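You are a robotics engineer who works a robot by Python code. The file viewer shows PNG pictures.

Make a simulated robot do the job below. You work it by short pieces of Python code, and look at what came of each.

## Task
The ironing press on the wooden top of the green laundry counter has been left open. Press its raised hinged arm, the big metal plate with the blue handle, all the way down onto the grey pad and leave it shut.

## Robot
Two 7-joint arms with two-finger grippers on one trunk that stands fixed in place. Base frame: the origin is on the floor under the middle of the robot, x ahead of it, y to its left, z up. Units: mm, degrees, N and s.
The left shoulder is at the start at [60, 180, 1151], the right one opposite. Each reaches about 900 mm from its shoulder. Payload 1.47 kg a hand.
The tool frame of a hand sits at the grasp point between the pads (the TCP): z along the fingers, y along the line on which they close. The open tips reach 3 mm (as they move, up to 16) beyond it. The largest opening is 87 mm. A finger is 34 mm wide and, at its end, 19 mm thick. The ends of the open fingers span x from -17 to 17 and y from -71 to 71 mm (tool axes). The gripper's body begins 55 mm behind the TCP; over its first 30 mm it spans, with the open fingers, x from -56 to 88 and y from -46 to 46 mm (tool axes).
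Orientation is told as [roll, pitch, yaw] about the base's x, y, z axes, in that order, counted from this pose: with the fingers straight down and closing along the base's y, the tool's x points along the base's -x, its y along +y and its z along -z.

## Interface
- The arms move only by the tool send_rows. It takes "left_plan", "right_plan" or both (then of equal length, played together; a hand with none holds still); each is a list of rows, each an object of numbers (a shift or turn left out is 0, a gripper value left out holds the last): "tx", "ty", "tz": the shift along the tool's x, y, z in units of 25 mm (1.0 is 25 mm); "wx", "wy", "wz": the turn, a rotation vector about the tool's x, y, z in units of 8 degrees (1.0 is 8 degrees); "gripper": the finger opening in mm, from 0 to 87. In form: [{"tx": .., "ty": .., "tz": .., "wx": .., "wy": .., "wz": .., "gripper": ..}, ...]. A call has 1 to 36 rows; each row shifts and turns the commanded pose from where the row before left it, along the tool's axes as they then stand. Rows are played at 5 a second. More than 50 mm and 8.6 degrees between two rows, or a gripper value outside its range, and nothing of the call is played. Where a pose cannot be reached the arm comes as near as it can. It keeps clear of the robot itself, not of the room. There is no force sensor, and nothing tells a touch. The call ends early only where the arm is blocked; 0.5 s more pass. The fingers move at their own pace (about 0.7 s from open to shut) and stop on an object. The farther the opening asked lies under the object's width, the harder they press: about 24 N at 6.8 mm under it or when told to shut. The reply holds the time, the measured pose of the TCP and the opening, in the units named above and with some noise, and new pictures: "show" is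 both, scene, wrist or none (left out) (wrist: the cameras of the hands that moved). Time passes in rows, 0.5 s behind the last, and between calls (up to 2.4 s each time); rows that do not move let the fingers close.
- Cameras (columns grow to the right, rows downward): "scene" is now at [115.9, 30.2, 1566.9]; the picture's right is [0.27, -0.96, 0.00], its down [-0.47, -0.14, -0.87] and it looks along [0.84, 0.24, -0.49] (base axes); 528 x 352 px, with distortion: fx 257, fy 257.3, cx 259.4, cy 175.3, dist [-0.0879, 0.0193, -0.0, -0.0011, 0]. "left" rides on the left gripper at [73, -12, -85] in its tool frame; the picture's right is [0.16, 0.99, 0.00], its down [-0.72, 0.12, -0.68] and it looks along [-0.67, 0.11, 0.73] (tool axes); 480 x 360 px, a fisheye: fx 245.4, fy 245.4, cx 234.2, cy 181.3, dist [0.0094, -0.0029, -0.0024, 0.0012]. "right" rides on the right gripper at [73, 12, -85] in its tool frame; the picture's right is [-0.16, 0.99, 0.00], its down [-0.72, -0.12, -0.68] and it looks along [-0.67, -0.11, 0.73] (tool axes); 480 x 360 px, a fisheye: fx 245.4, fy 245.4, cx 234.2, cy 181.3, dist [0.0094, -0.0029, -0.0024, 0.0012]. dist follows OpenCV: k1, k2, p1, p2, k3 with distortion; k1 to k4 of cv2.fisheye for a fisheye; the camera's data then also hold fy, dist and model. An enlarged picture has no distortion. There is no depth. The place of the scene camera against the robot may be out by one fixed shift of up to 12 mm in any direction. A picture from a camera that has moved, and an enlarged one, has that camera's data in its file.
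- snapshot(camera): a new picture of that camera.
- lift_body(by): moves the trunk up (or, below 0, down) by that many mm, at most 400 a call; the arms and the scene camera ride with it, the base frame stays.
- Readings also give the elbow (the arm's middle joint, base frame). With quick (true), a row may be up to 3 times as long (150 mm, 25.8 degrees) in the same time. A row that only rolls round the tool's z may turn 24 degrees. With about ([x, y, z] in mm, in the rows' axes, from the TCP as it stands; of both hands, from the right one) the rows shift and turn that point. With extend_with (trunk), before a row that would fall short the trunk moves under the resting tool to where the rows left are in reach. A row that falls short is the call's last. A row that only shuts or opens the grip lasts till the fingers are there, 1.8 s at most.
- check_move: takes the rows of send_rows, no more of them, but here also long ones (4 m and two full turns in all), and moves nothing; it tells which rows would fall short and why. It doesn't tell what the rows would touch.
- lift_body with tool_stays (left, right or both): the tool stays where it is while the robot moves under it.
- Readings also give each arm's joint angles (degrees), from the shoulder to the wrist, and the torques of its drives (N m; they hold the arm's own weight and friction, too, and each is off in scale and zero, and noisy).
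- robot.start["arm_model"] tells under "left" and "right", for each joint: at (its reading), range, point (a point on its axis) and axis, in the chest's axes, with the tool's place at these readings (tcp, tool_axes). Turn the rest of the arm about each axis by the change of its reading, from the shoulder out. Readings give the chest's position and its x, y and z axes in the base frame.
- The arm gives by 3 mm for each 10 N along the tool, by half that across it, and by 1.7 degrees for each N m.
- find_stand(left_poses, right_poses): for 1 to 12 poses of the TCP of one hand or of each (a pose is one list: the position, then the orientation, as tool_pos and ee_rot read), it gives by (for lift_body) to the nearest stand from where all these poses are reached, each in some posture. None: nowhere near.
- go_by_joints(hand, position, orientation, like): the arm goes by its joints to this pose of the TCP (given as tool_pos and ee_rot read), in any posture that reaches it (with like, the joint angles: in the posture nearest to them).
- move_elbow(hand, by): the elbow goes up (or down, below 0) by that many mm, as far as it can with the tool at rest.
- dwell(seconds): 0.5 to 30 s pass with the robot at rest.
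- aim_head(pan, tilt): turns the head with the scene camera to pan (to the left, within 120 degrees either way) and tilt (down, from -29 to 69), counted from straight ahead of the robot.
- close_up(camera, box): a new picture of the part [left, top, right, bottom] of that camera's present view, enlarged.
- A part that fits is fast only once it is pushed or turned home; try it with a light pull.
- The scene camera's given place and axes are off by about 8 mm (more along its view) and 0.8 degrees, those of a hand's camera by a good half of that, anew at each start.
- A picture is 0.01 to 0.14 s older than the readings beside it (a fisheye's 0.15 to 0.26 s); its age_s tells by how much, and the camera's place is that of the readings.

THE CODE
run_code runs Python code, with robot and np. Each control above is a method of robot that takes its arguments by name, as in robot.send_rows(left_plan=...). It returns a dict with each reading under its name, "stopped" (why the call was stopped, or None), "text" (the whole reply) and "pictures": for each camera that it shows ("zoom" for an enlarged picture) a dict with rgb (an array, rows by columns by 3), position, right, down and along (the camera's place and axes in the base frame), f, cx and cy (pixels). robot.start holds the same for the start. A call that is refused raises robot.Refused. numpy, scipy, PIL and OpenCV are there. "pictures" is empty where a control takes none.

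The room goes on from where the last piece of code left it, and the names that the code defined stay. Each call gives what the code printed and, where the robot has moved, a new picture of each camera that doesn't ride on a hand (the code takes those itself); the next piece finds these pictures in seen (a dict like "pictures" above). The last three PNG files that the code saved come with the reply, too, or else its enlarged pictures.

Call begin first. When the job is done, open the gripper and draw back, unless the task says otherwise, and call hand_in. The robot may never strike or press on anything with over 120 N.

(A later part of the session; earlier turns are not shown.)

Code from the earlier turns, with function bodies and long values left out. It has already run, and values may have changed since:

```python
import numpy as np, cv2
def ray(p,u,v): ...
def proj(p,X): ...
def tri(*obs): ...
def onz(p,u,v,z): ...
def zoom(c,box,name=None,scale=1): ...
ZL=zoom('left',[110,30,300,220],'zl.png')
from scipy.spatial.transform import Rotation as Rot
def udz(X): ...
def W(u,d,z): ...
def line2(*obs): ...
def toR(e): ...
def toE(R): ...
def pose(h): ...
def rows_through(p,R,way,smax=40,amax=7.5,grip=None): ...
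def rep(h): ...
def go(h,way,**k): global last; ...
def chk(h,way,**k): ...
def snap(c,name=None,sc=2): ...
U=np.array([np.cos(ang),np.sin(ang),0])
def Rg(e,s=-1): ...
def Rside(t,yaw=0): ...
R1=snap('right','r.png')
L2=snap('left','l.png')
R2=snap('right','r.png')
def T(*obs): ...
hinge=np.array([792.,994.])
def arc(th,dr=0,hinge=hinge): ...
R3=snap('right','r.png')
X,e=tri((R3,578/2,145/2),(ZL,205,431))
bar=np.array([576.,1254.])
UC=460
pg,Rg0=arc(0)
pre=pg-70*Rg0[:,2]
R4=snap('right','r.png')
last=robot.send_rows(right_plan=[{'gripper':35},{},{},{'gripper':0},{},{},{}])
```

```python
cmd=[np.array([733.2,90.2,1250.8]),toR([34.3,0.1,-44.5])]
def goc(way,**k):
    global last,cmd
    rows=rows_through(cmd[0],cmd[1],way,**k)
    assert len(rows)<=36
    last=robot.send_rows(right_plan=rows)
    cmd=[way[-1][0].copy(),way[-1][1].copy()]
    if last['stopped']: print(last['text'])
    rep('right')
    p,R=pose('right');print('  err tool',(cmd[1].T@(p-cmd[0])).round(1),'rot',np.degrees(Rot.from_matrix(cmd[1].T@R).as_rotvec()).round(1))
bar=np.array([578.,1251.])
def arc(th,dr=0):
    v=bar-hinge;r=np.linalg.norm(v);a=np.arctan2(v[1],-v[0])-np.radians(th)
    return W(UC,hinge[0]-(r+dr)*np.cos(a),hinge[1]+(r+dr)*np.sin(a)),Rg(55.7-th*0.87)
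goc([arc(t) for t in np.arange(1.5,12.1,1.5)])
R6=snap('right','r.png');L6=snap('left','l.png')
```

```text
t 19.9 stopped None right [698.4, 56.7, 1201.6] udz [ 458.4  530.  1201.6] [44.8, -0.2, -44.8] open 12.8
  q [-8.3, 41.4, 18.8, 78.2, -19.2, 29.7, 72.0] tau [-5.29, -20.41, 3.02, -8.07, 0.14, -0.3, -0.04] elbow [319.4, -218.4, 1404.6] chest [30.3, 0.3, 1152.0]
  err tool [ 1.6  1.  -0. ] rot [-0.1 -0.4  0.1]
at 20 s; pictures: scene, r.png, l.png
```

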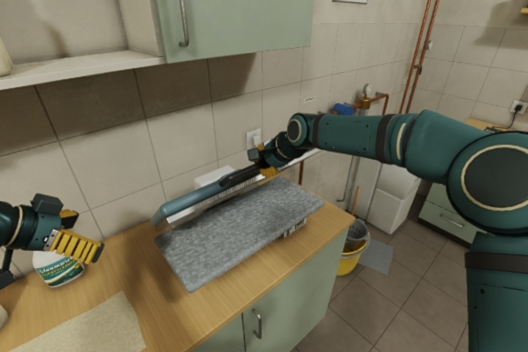

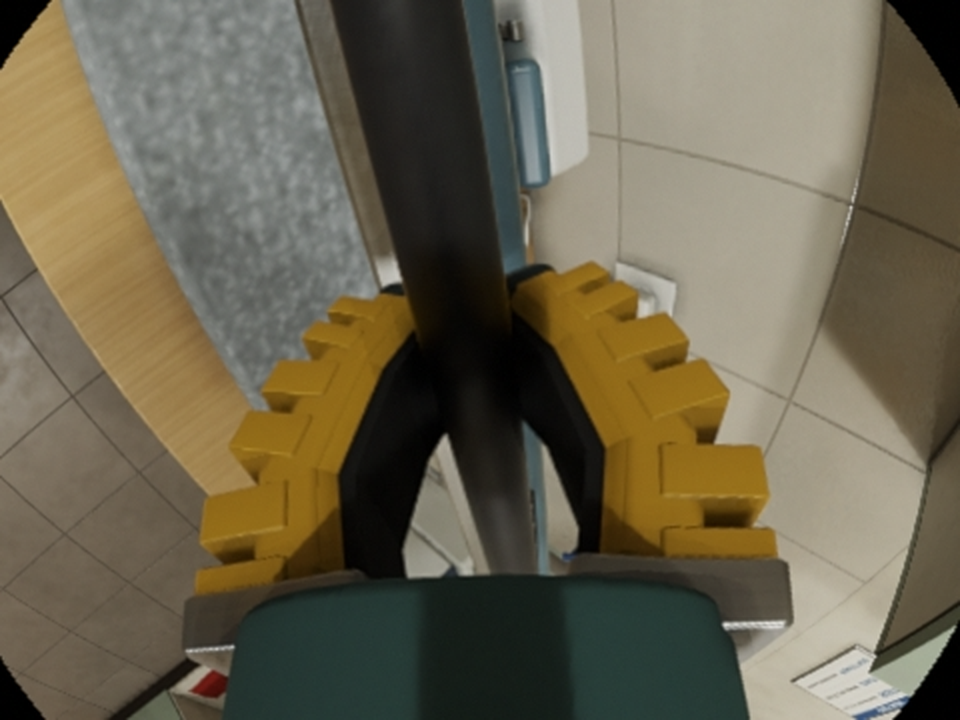

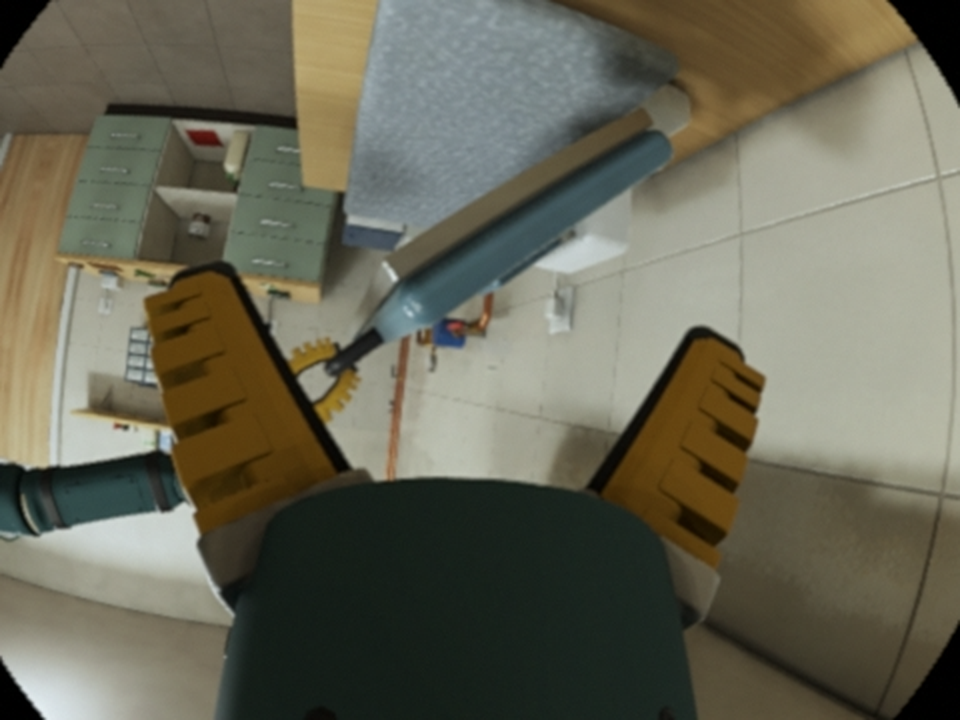

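```python
way=[arc(t) for t in np.arange(14,32.1,2)]
print(robot.check_move(right_plan=rows_through(cmd[0],cmd[1],[arc(t) for t in np.arange(14,58.1,2)]))['text'])
goc(way)
R7=snap('right','r.png');L7=snap('left','l.png')
```

```text
every row is in reach
t 22.4 stopped None right [660.2, 19.0, 1102.2] udz [ 457.6  476.3 1102.2] [62.3, -0.1, -44.7] open 12.5
  q [13.9, 43.7, 32.2, 104.5, -20.7, -7.9, 60.1] tau [-4.09, -18.36, 3.28, -5.73, -0.06, -0.52, -0.05] elbow [331.5, -306.6, 1363.8] chest [30.0, 0.4, 1152.0]
  err tool [2.4 4.1 0. ] rot [-0.2 -0.2  0. ]
at 22 s; pictures: scene, r.png, l.png
```

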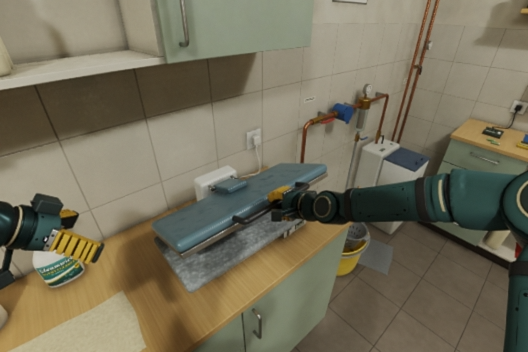

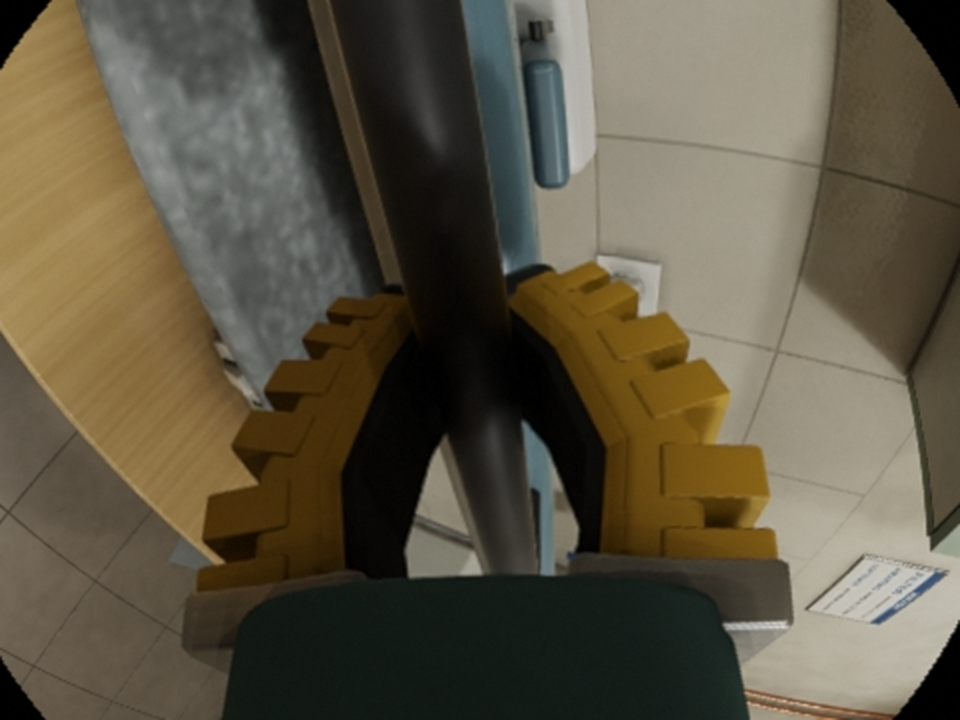

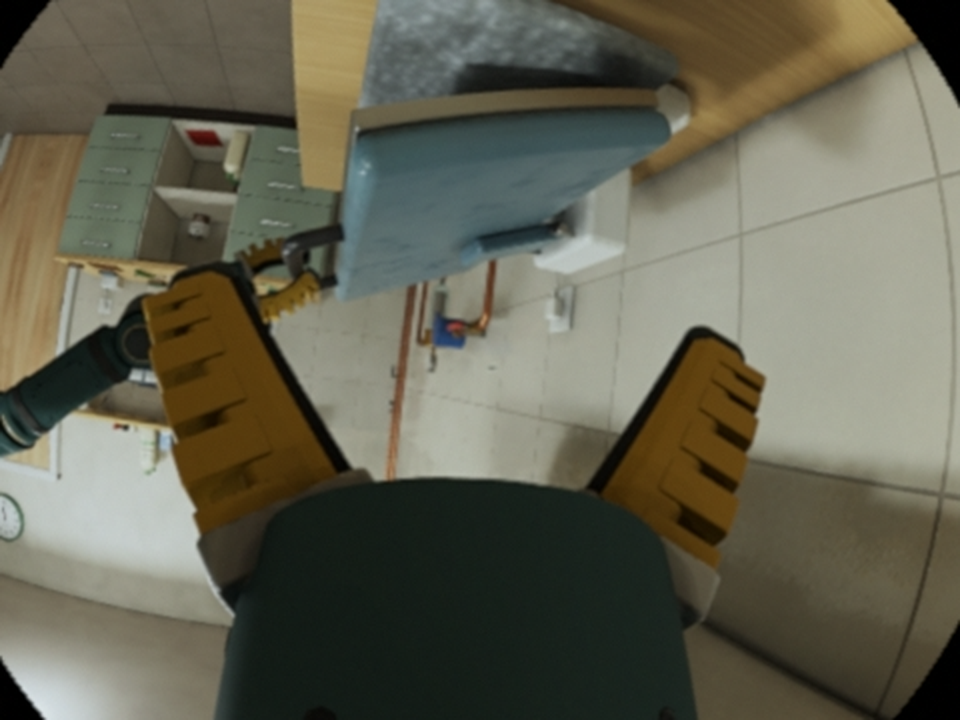

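```python
p,R=pose('left')
rows=rows_through(p,R,[(W(30,550,1020),Rside(40,8))],smax=30)
c=robot.check_move(left_plan=rows)['text'];print(c)
if 'every row' in c:
    last=robot.send_rows(left_plan=rows);rep('left');rep('right')
goc([arc(t) for t in np.arange(34,46.1,2)])
R8=snap('right','r.png');L8=snap('left','l.png')
```

```text
every row is in reach
t 24.8 stopped None left [408.6, 372.2, 1020.8] udz [  30.6  551.9 1020.8] [0.2, -39.9, -36.2] open 86.7
  q [3.6, 15.9, -45.4, 130.3, 68.1, 40.6, -143.2] tau [-3.46, -10.03, 1.93, -4.47, 0.05, 0.59, 0.03] elbow [181.2, 330.4, 1459.3] chest [30.1, 0.4, 1152.0]
t 24.8 stopped None right [660.1, 18.9, 1101.7] udz [ 457.6  476.2 1101.7] [62.3, -0.1, -44.7] open 12.5
  q [13.8, 43.7, 32.1, 104.6, -20.7, -8.0, 60.0] tau [-4.44, -18.69, 3.55, -6.15, -0.07, -0.65, -0.05] elbow [331.5, -306.6, 1363.8] chest [30.1, 0.4, 1152.0]
t 26.7 stopped None right [649.3, 7.5, 1023.2] udz [ 457.9  460.4 1023.2] [74.4, -0.1, -44.7] open 12.2
  q [25.7, 57.4, 37.4, 109.0, -35.5, -26.4, 57.5] tau [-3.41, -16.15, 3.18, -2.43, -0.02, -0.14, 0.0] elbow [361.2, -349.4, 1269.0] chest [31.2, 2.0, 1151.5]
  err tool [2.1 5.  0.7] rot [-0.1 -0.2 -0. ]
at 27 s; pictures: scene, r.png, l.png
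```

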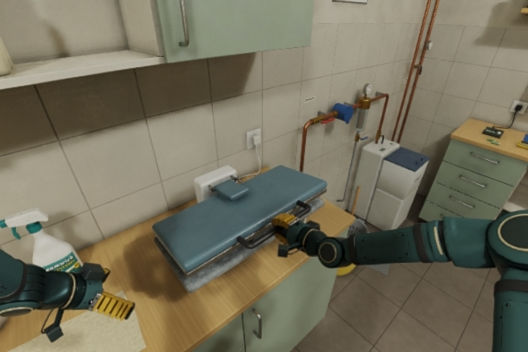

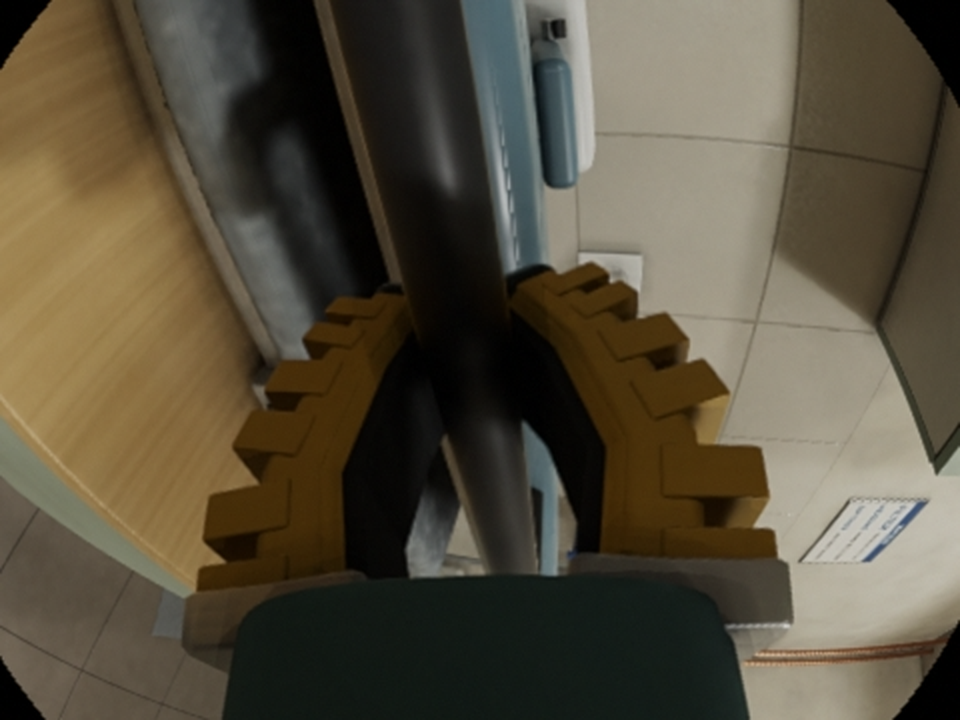

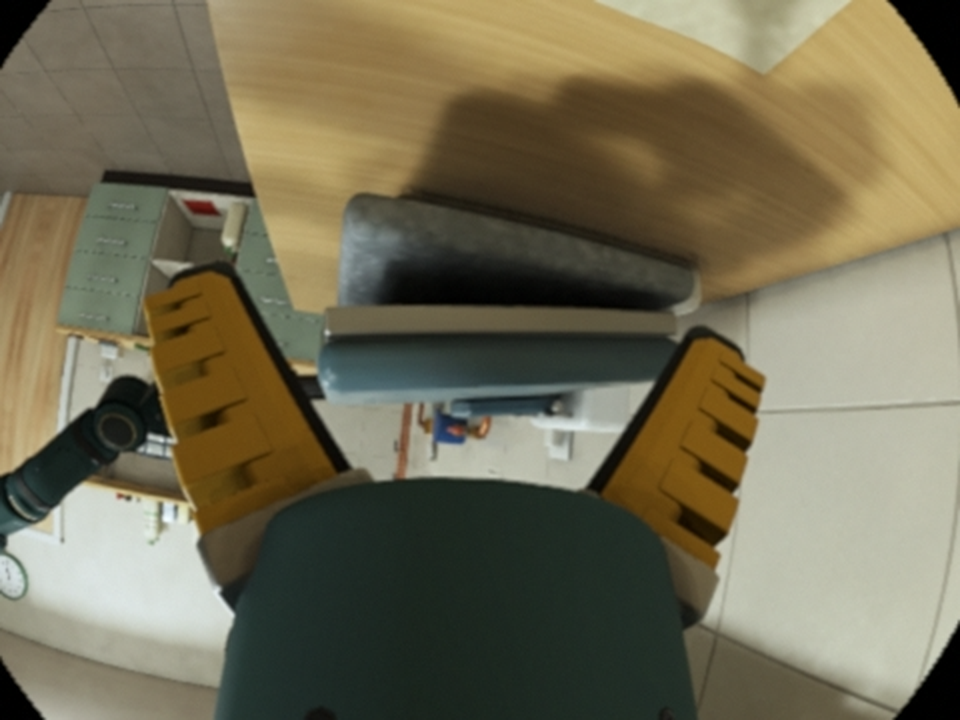

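```python
goc([arc(t) for t in np.arange(47,51.1,1)])
goc([arc(t) for t in np.arange(52,54.1,1)])
R9=snap('right','r.png');L9=snap('left','l.png')
```

```text
t 28.1 stopped None right [648.2, 7.2, 991.8] udz [457.3 459.5 991.8] [79.0, -0.2, -44.7] open 12.2
  q [29.1, 64.3, 38.2, 107.6, -42.5, -31.1, 56.6] tau [-3.26, -18.5, 5.06, -2.5, -0.33, -0.75, 0.04] elbow [366.9, -361.7, 1222.7] chest [31.5, 1.9, 1151.4]
  err tool [2.7 2.7 1.4] rot [-0.3 -0.2 -0.2]
t 29.0 stopped None right [650.0, 7.4, 975.2] udz [458.4 460.9 975.2] [81.4, -0.1, -44.6] open 12.2
  q [30.9, 68.4, 38.9, 106.0, -47.3, -32.9, 57.1] tau [-2.91, -17.29, 4.64, -1.91, -0.36, -0.61, -0.02] elbow [372.0, -365.8, 1196.2] chest [31.2, 1.9, 1151.6]
  err tool [1.6 3.6 2. ] rot [-0.1 -0.1 -0.1]
at 29 s; pictures: scene, r.png, l.png
```

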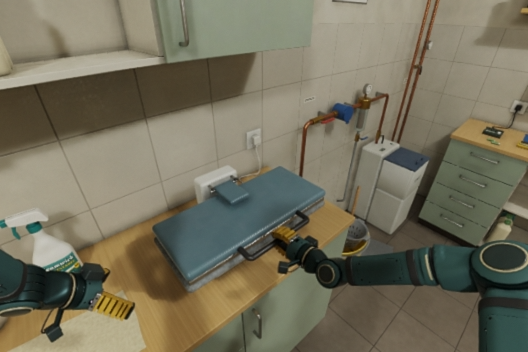

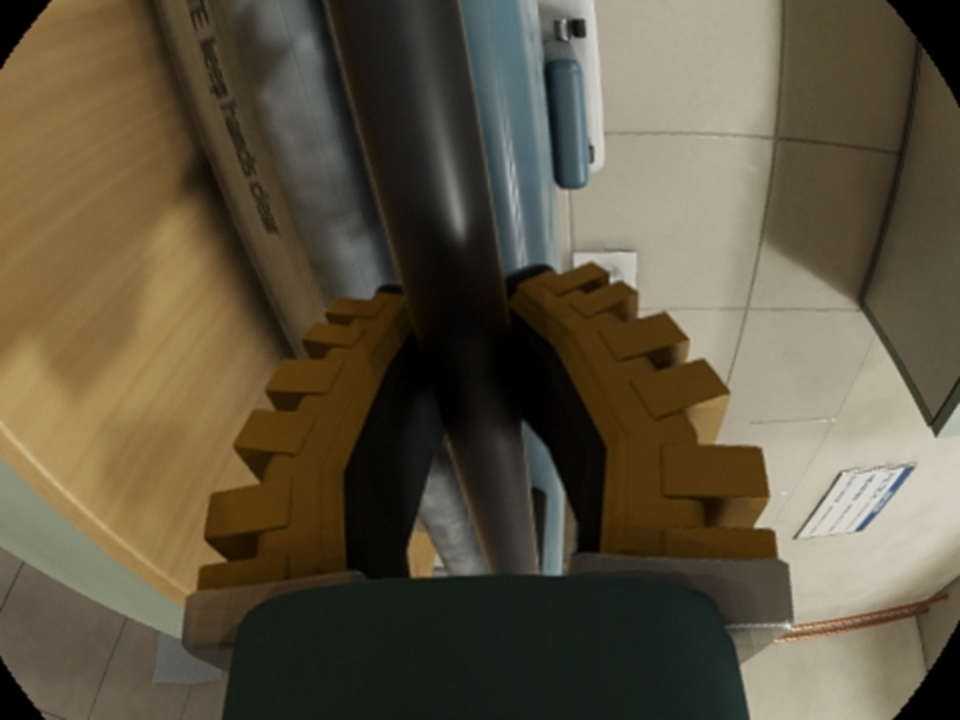

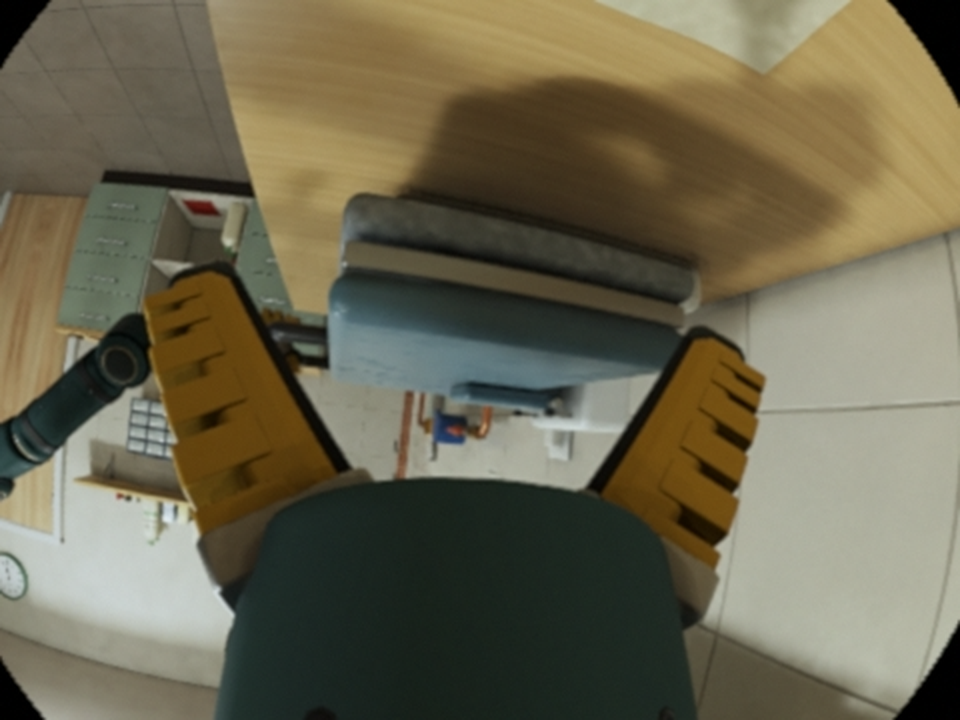

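```python
for t in (55,56,57,58):
    goc([arc(t-.5,-1.5),arc(t,-1.5)])
    p,R=pose('right');e=(cmd[1].T@(p-cmd[0]))
    if e[1]>7.5: break
print('th',t)
R10=snap('right','r.png');L10=snap('left','l.png')
```

```text
t 29.6 stopped None right [650.3, 8.1, 973.3] udz [458.1 461.6 973.3] [82.2, 0.0, -44.6] open 12.8
  q [31.2, 69.4, 39.1, 105.5, -48.5, -33.3, 57.3] tau [-2.93, -14.77, 2.78, -1.4, -0.12, 0.16, -0.1] elbow [373.4, -367.5, 1190.4] chest [29.8, 1.2, 1150.5]
  err tool [1.9 7.2 0.4] rot [-0.  -0.1  0. ]
t 30.3 stopped None right [650.8, 8.6, 973.2] udz [458.2 462.3 973.2] [83.7, -0.3, -44.7] open 13.2
  q [31.7, 70.5, 39.5, 104.9, -50.1, -34.2, 57.6] tau [-0.86, -9.75, -1.74, -0.6, 0.6, 1.77, 0.03] elbow [374.7, -369.5, 1183.3] chest [29.8, 1.4, 1150.8]
  err tool [ 1.8 12.8 -0. ] rot [-0.7 -0.2 -0.3]
th 56
at 30 s; pictures: scene, r.png, l.png
```

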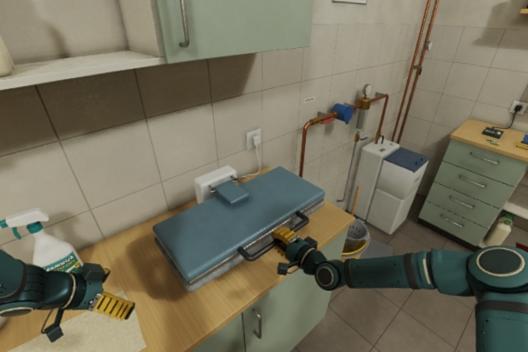

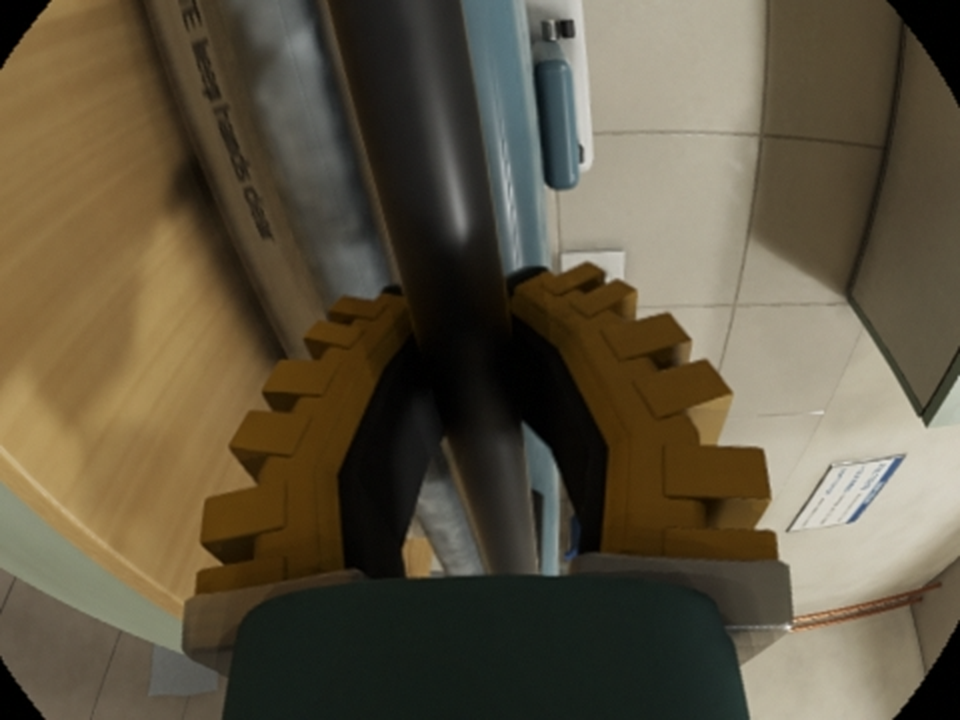

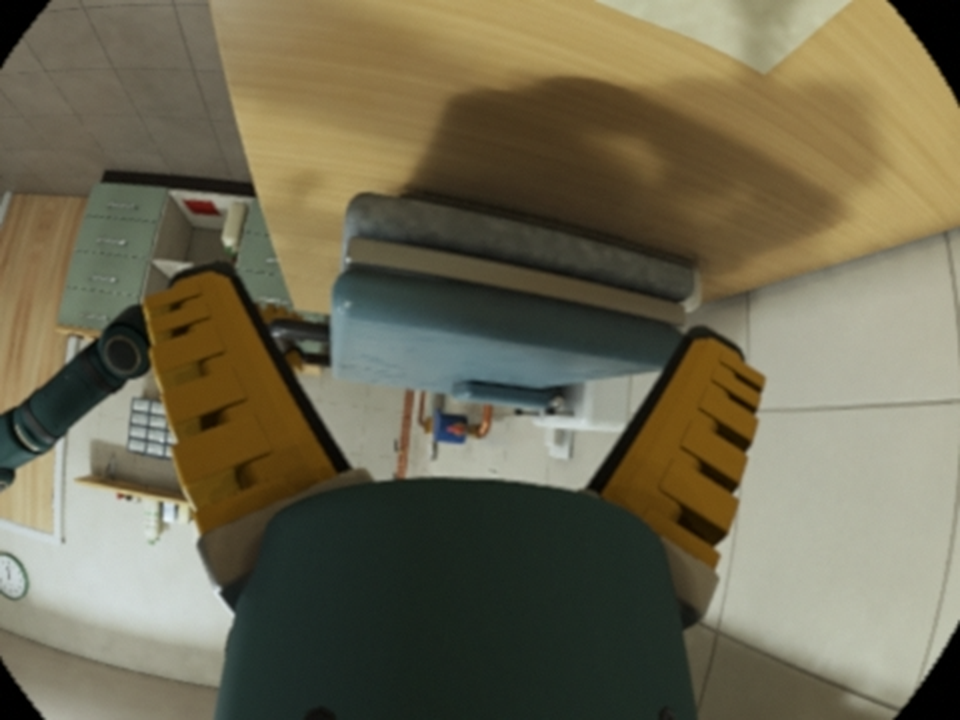

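```python
ZA=zoom('left',[155,80,255,170],'za.png')
ZB=zoom('left',[270,100,370,190],'zb.png')
ZC=zoom('scene',[140,160,340,300],'zc.png')
```

```text
at 30 s; pictures: za.png, zb.png, zc.png
```

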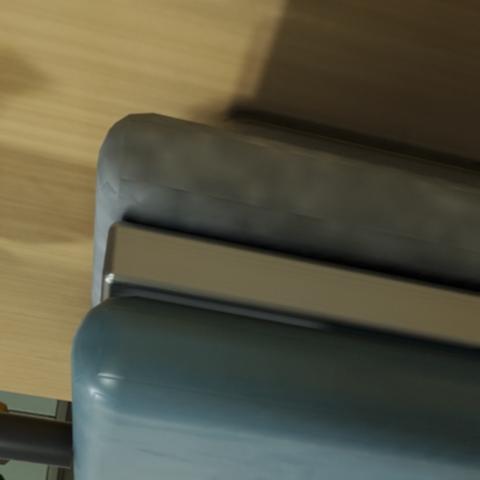

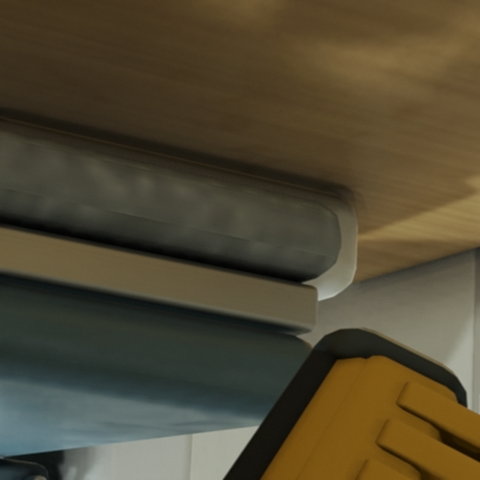

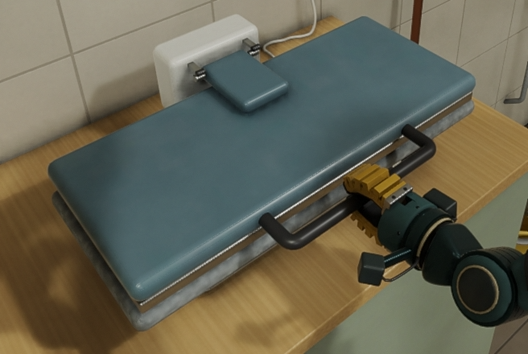

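```python
goc([arc(55.3,-2.5),arc(54.6,-3)])
last=robot.send_rows(right_plan=[{'gripper':25},{},{},{'gripper':50},{},{},{}]);rep('right')
R11=snap('right','r.png')
ZA2=zoom('left',[155,80,255,170],'za.png')
```

```text
t 31.0 stopped None right [650.6, 8.4, 973.3] udz [458.2 462.  973.3] [82.2, -0.1, -44.8] open 13.2
  q [31.0, 69.2, 39.0, 105.5, -47.9, -33.4, 56.9] tau [-3.74, -16.17, 3.88, -1.65, -0.07, -0.29, -0.04] elbow [371.2, -366.4, 1193.4] chest [30.5, 0.0, 1150.5]
  err tool [ 1.8  4.7 -0.2] rot [-0.4 -0.3 -0.1]
t 33.9 stopped None right [649.8, 7.1, 968.3] udz [458.5 460.5 968.3] [81.9, 0.2, -44.7] open 52.2
  q [31.3, 69.6, 38.8, 105.5, -48.2, -33.2, 57.1] tau [-6.09, -16.74, 6.0, -2.22, -0.39, -0.76, -0.03] elbow [373.4, -364.9, 1189.4] chest [30.5, -0.5, 1150.7]
at 34 s; pictures: scene, r.png, za.png
```

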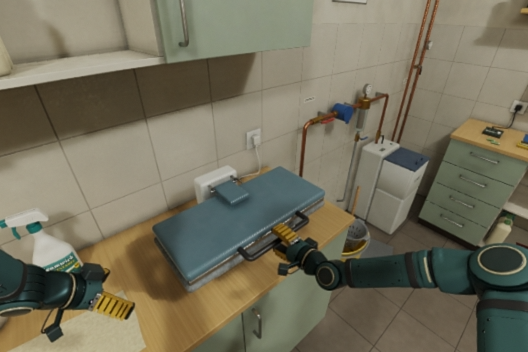

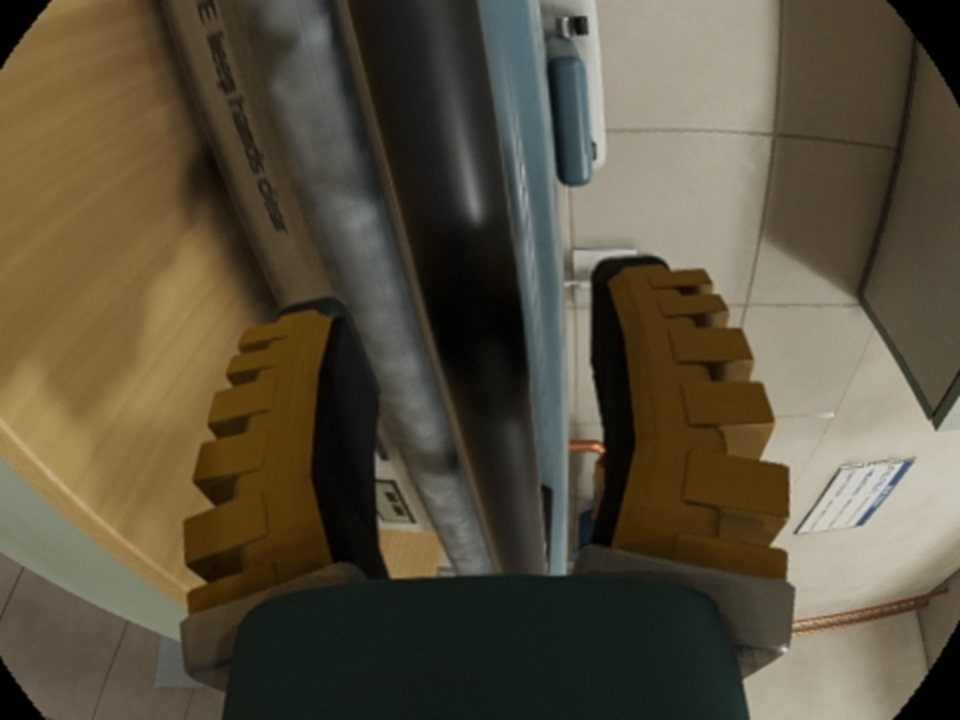

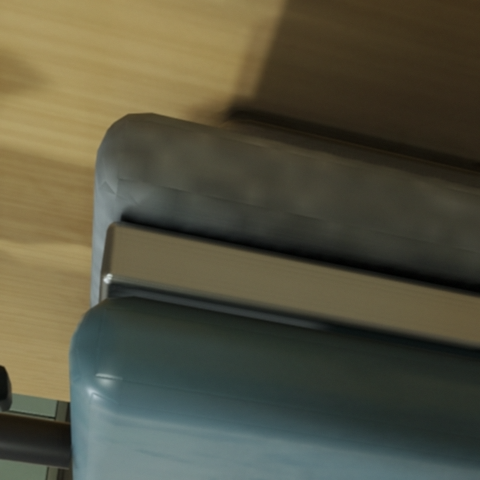

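```python
p,R=pose('right')
way=[(p-130*R[:,2],R),(W(458,310,925),Rg(8))]
rows=rows_through(p,R,way,smax=25);c=robot.check_move(right_plan=rows)['text'];print(c)
if 'every row' in c: go('right',way,smax=25)
else: go('right',way[:1],smax=25)
last=robot.dwell(seconds=4)
R12=snap('right','r.png');print(udz(R12['position']))
uv=proj(R12,[W(460,512,935)])[0];print(uv)
ZD=zoom('right',[int(uv[0]-40),max(0,int(uv[1]-40)),int(uv[0]+40),max(0,int(uv[1]-40))+80],'zd.png')
ZA3=zoom('left',[155,80,255,170],'za.png')
```

```text
every row is in reach
t 36.2 stopped None right [544.1, -97.9, 925.3] udz [456.7 311.5 925.3] [81.8, 0.0, -44.4] open 52.2
  q [50.8, 65.9, 34.8, 121.8, -65.6, -39.0, 58.8] tau [-5.28, -15.14, 5.04, -0.06, -0.3, -0.64, 0.02] elbow [295.1, -456.9, 1177.6] chest [30.1, 0.0, 1151.2]
[383.7 229.2 948.9]
[267.94904606  59.04159222]
at 40 s; pictures: scene, r.png, zd.png, za.png
```

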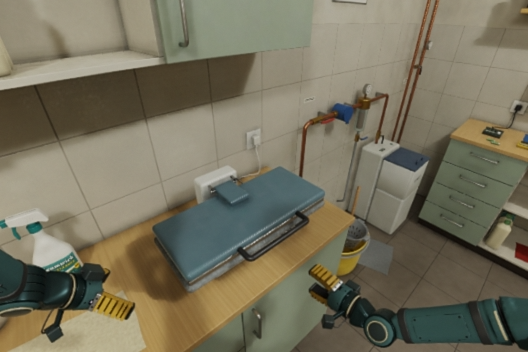

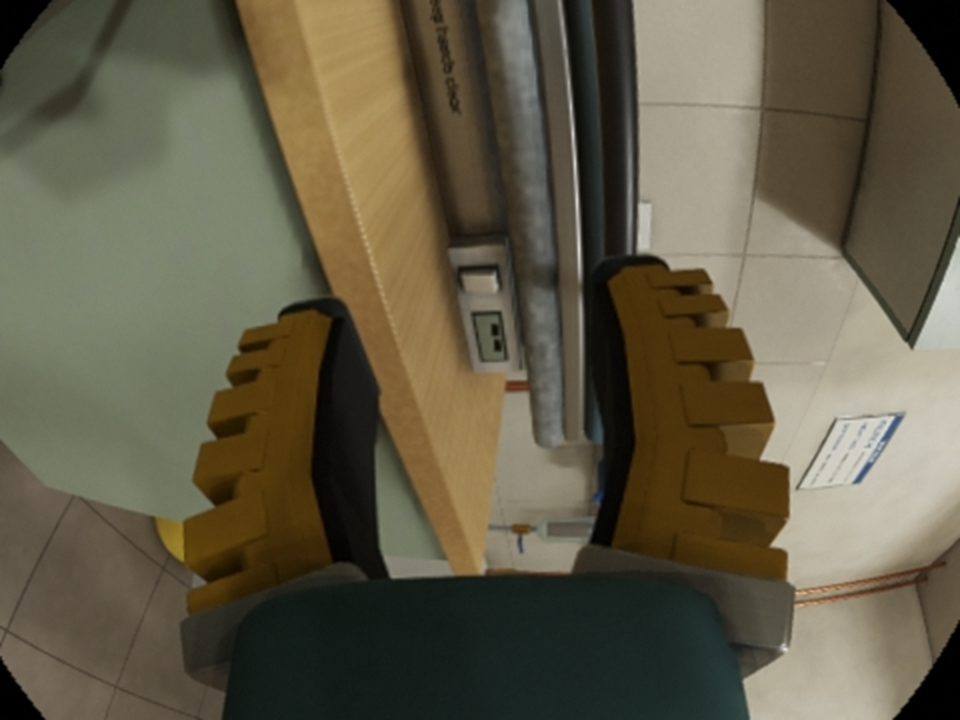

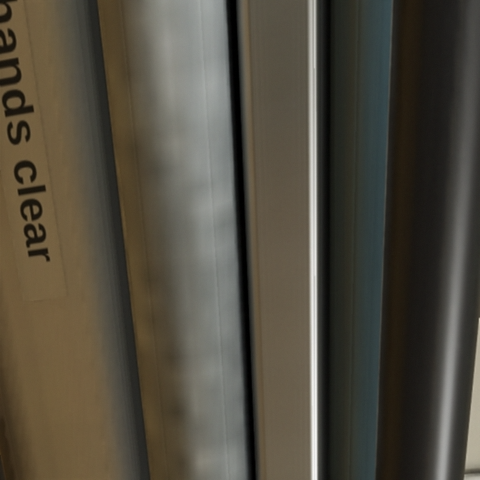

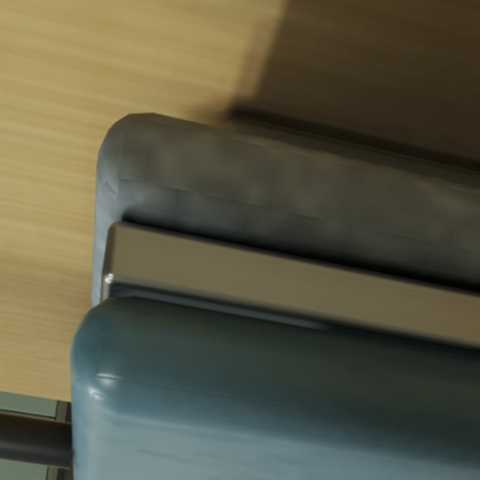

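```python
def onu(p,a,b,u):
    o,d=ray(p,a,b);return udz(o+d*(u-o@U)/(d@U))
print('plate low edge front/back',onu(ZA3,116,222,185),onu(ZB,316,287,185))
print('pad side seam front/back',onu(ZA3,135,181,180),onu(ZB,320,252,180))
for h,way in (('right',[(W(458,250,1120),Rg(25))]),('left',[(W(0,470,1230),Rside(30,8))])):
    p,R=pose(h);rows=rows_through(p,R,way,smax=30);c=robot.check_move(**{h+'_plan':rows})['text'];print(c)
    if 'every row' in c: go(h,way,smax=30,grip=87)
last=robot.dwell(seconds=5)
ZC=zoom('scene',[130,150,350,305],'zc.png')
```

```text
plate low edge front/back [185.  517.6 943.8] [185.  743.7 944.8]
pad side seam front/back [180.  520.8 934.7] [180.  740.5 934.6]
every row is in reach
t 42.0 stopped None right [501.8, -145.7, 1120.4] udz [ 460.   247.8 1120.4] [65.0, -0.1, -44.4] open 87.0
  q [69.4, 27.7, 66.8, 135.3, -71.6, -12.3, 97.3] tau [-2.66, -10.55, 4.19, -4.82, -0.08, -0.7, 0.04] elbow [157.1, -438.7, 1391.4] chest [30.4, -0.3, 1150.9]
every row is in reach
t 44.6 stopped None left [327.8, 333.4, 1228.7] udz [1.0000e-01 4.6760e+02 1.2287e+03] [0.1, -29.9, -36.6] open 86.7
  q [3.2, -25.7, -18.4, 128.1, -0.5, 53.9, -62.1] tau [-0.22, -1.08, 4.78, -7.18, 0.37, -0.3, -0.07] elbow [-64.2, 304.1, 1471.1] chest [30.3, 0.1, 1150.9]
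at 50 s; pictures: scene, zc.png
```

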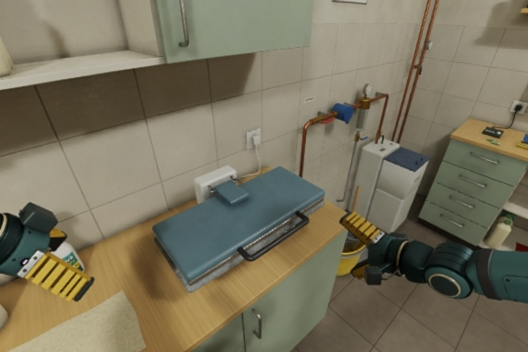

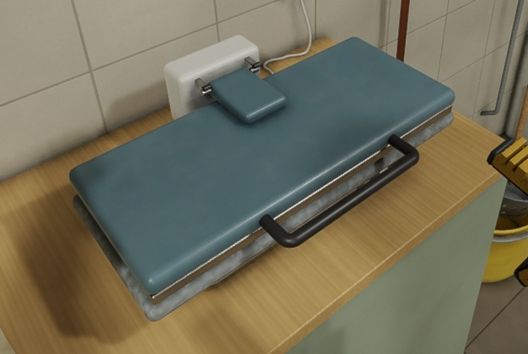

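Request:
hand_in()

```text
Handed in.
```

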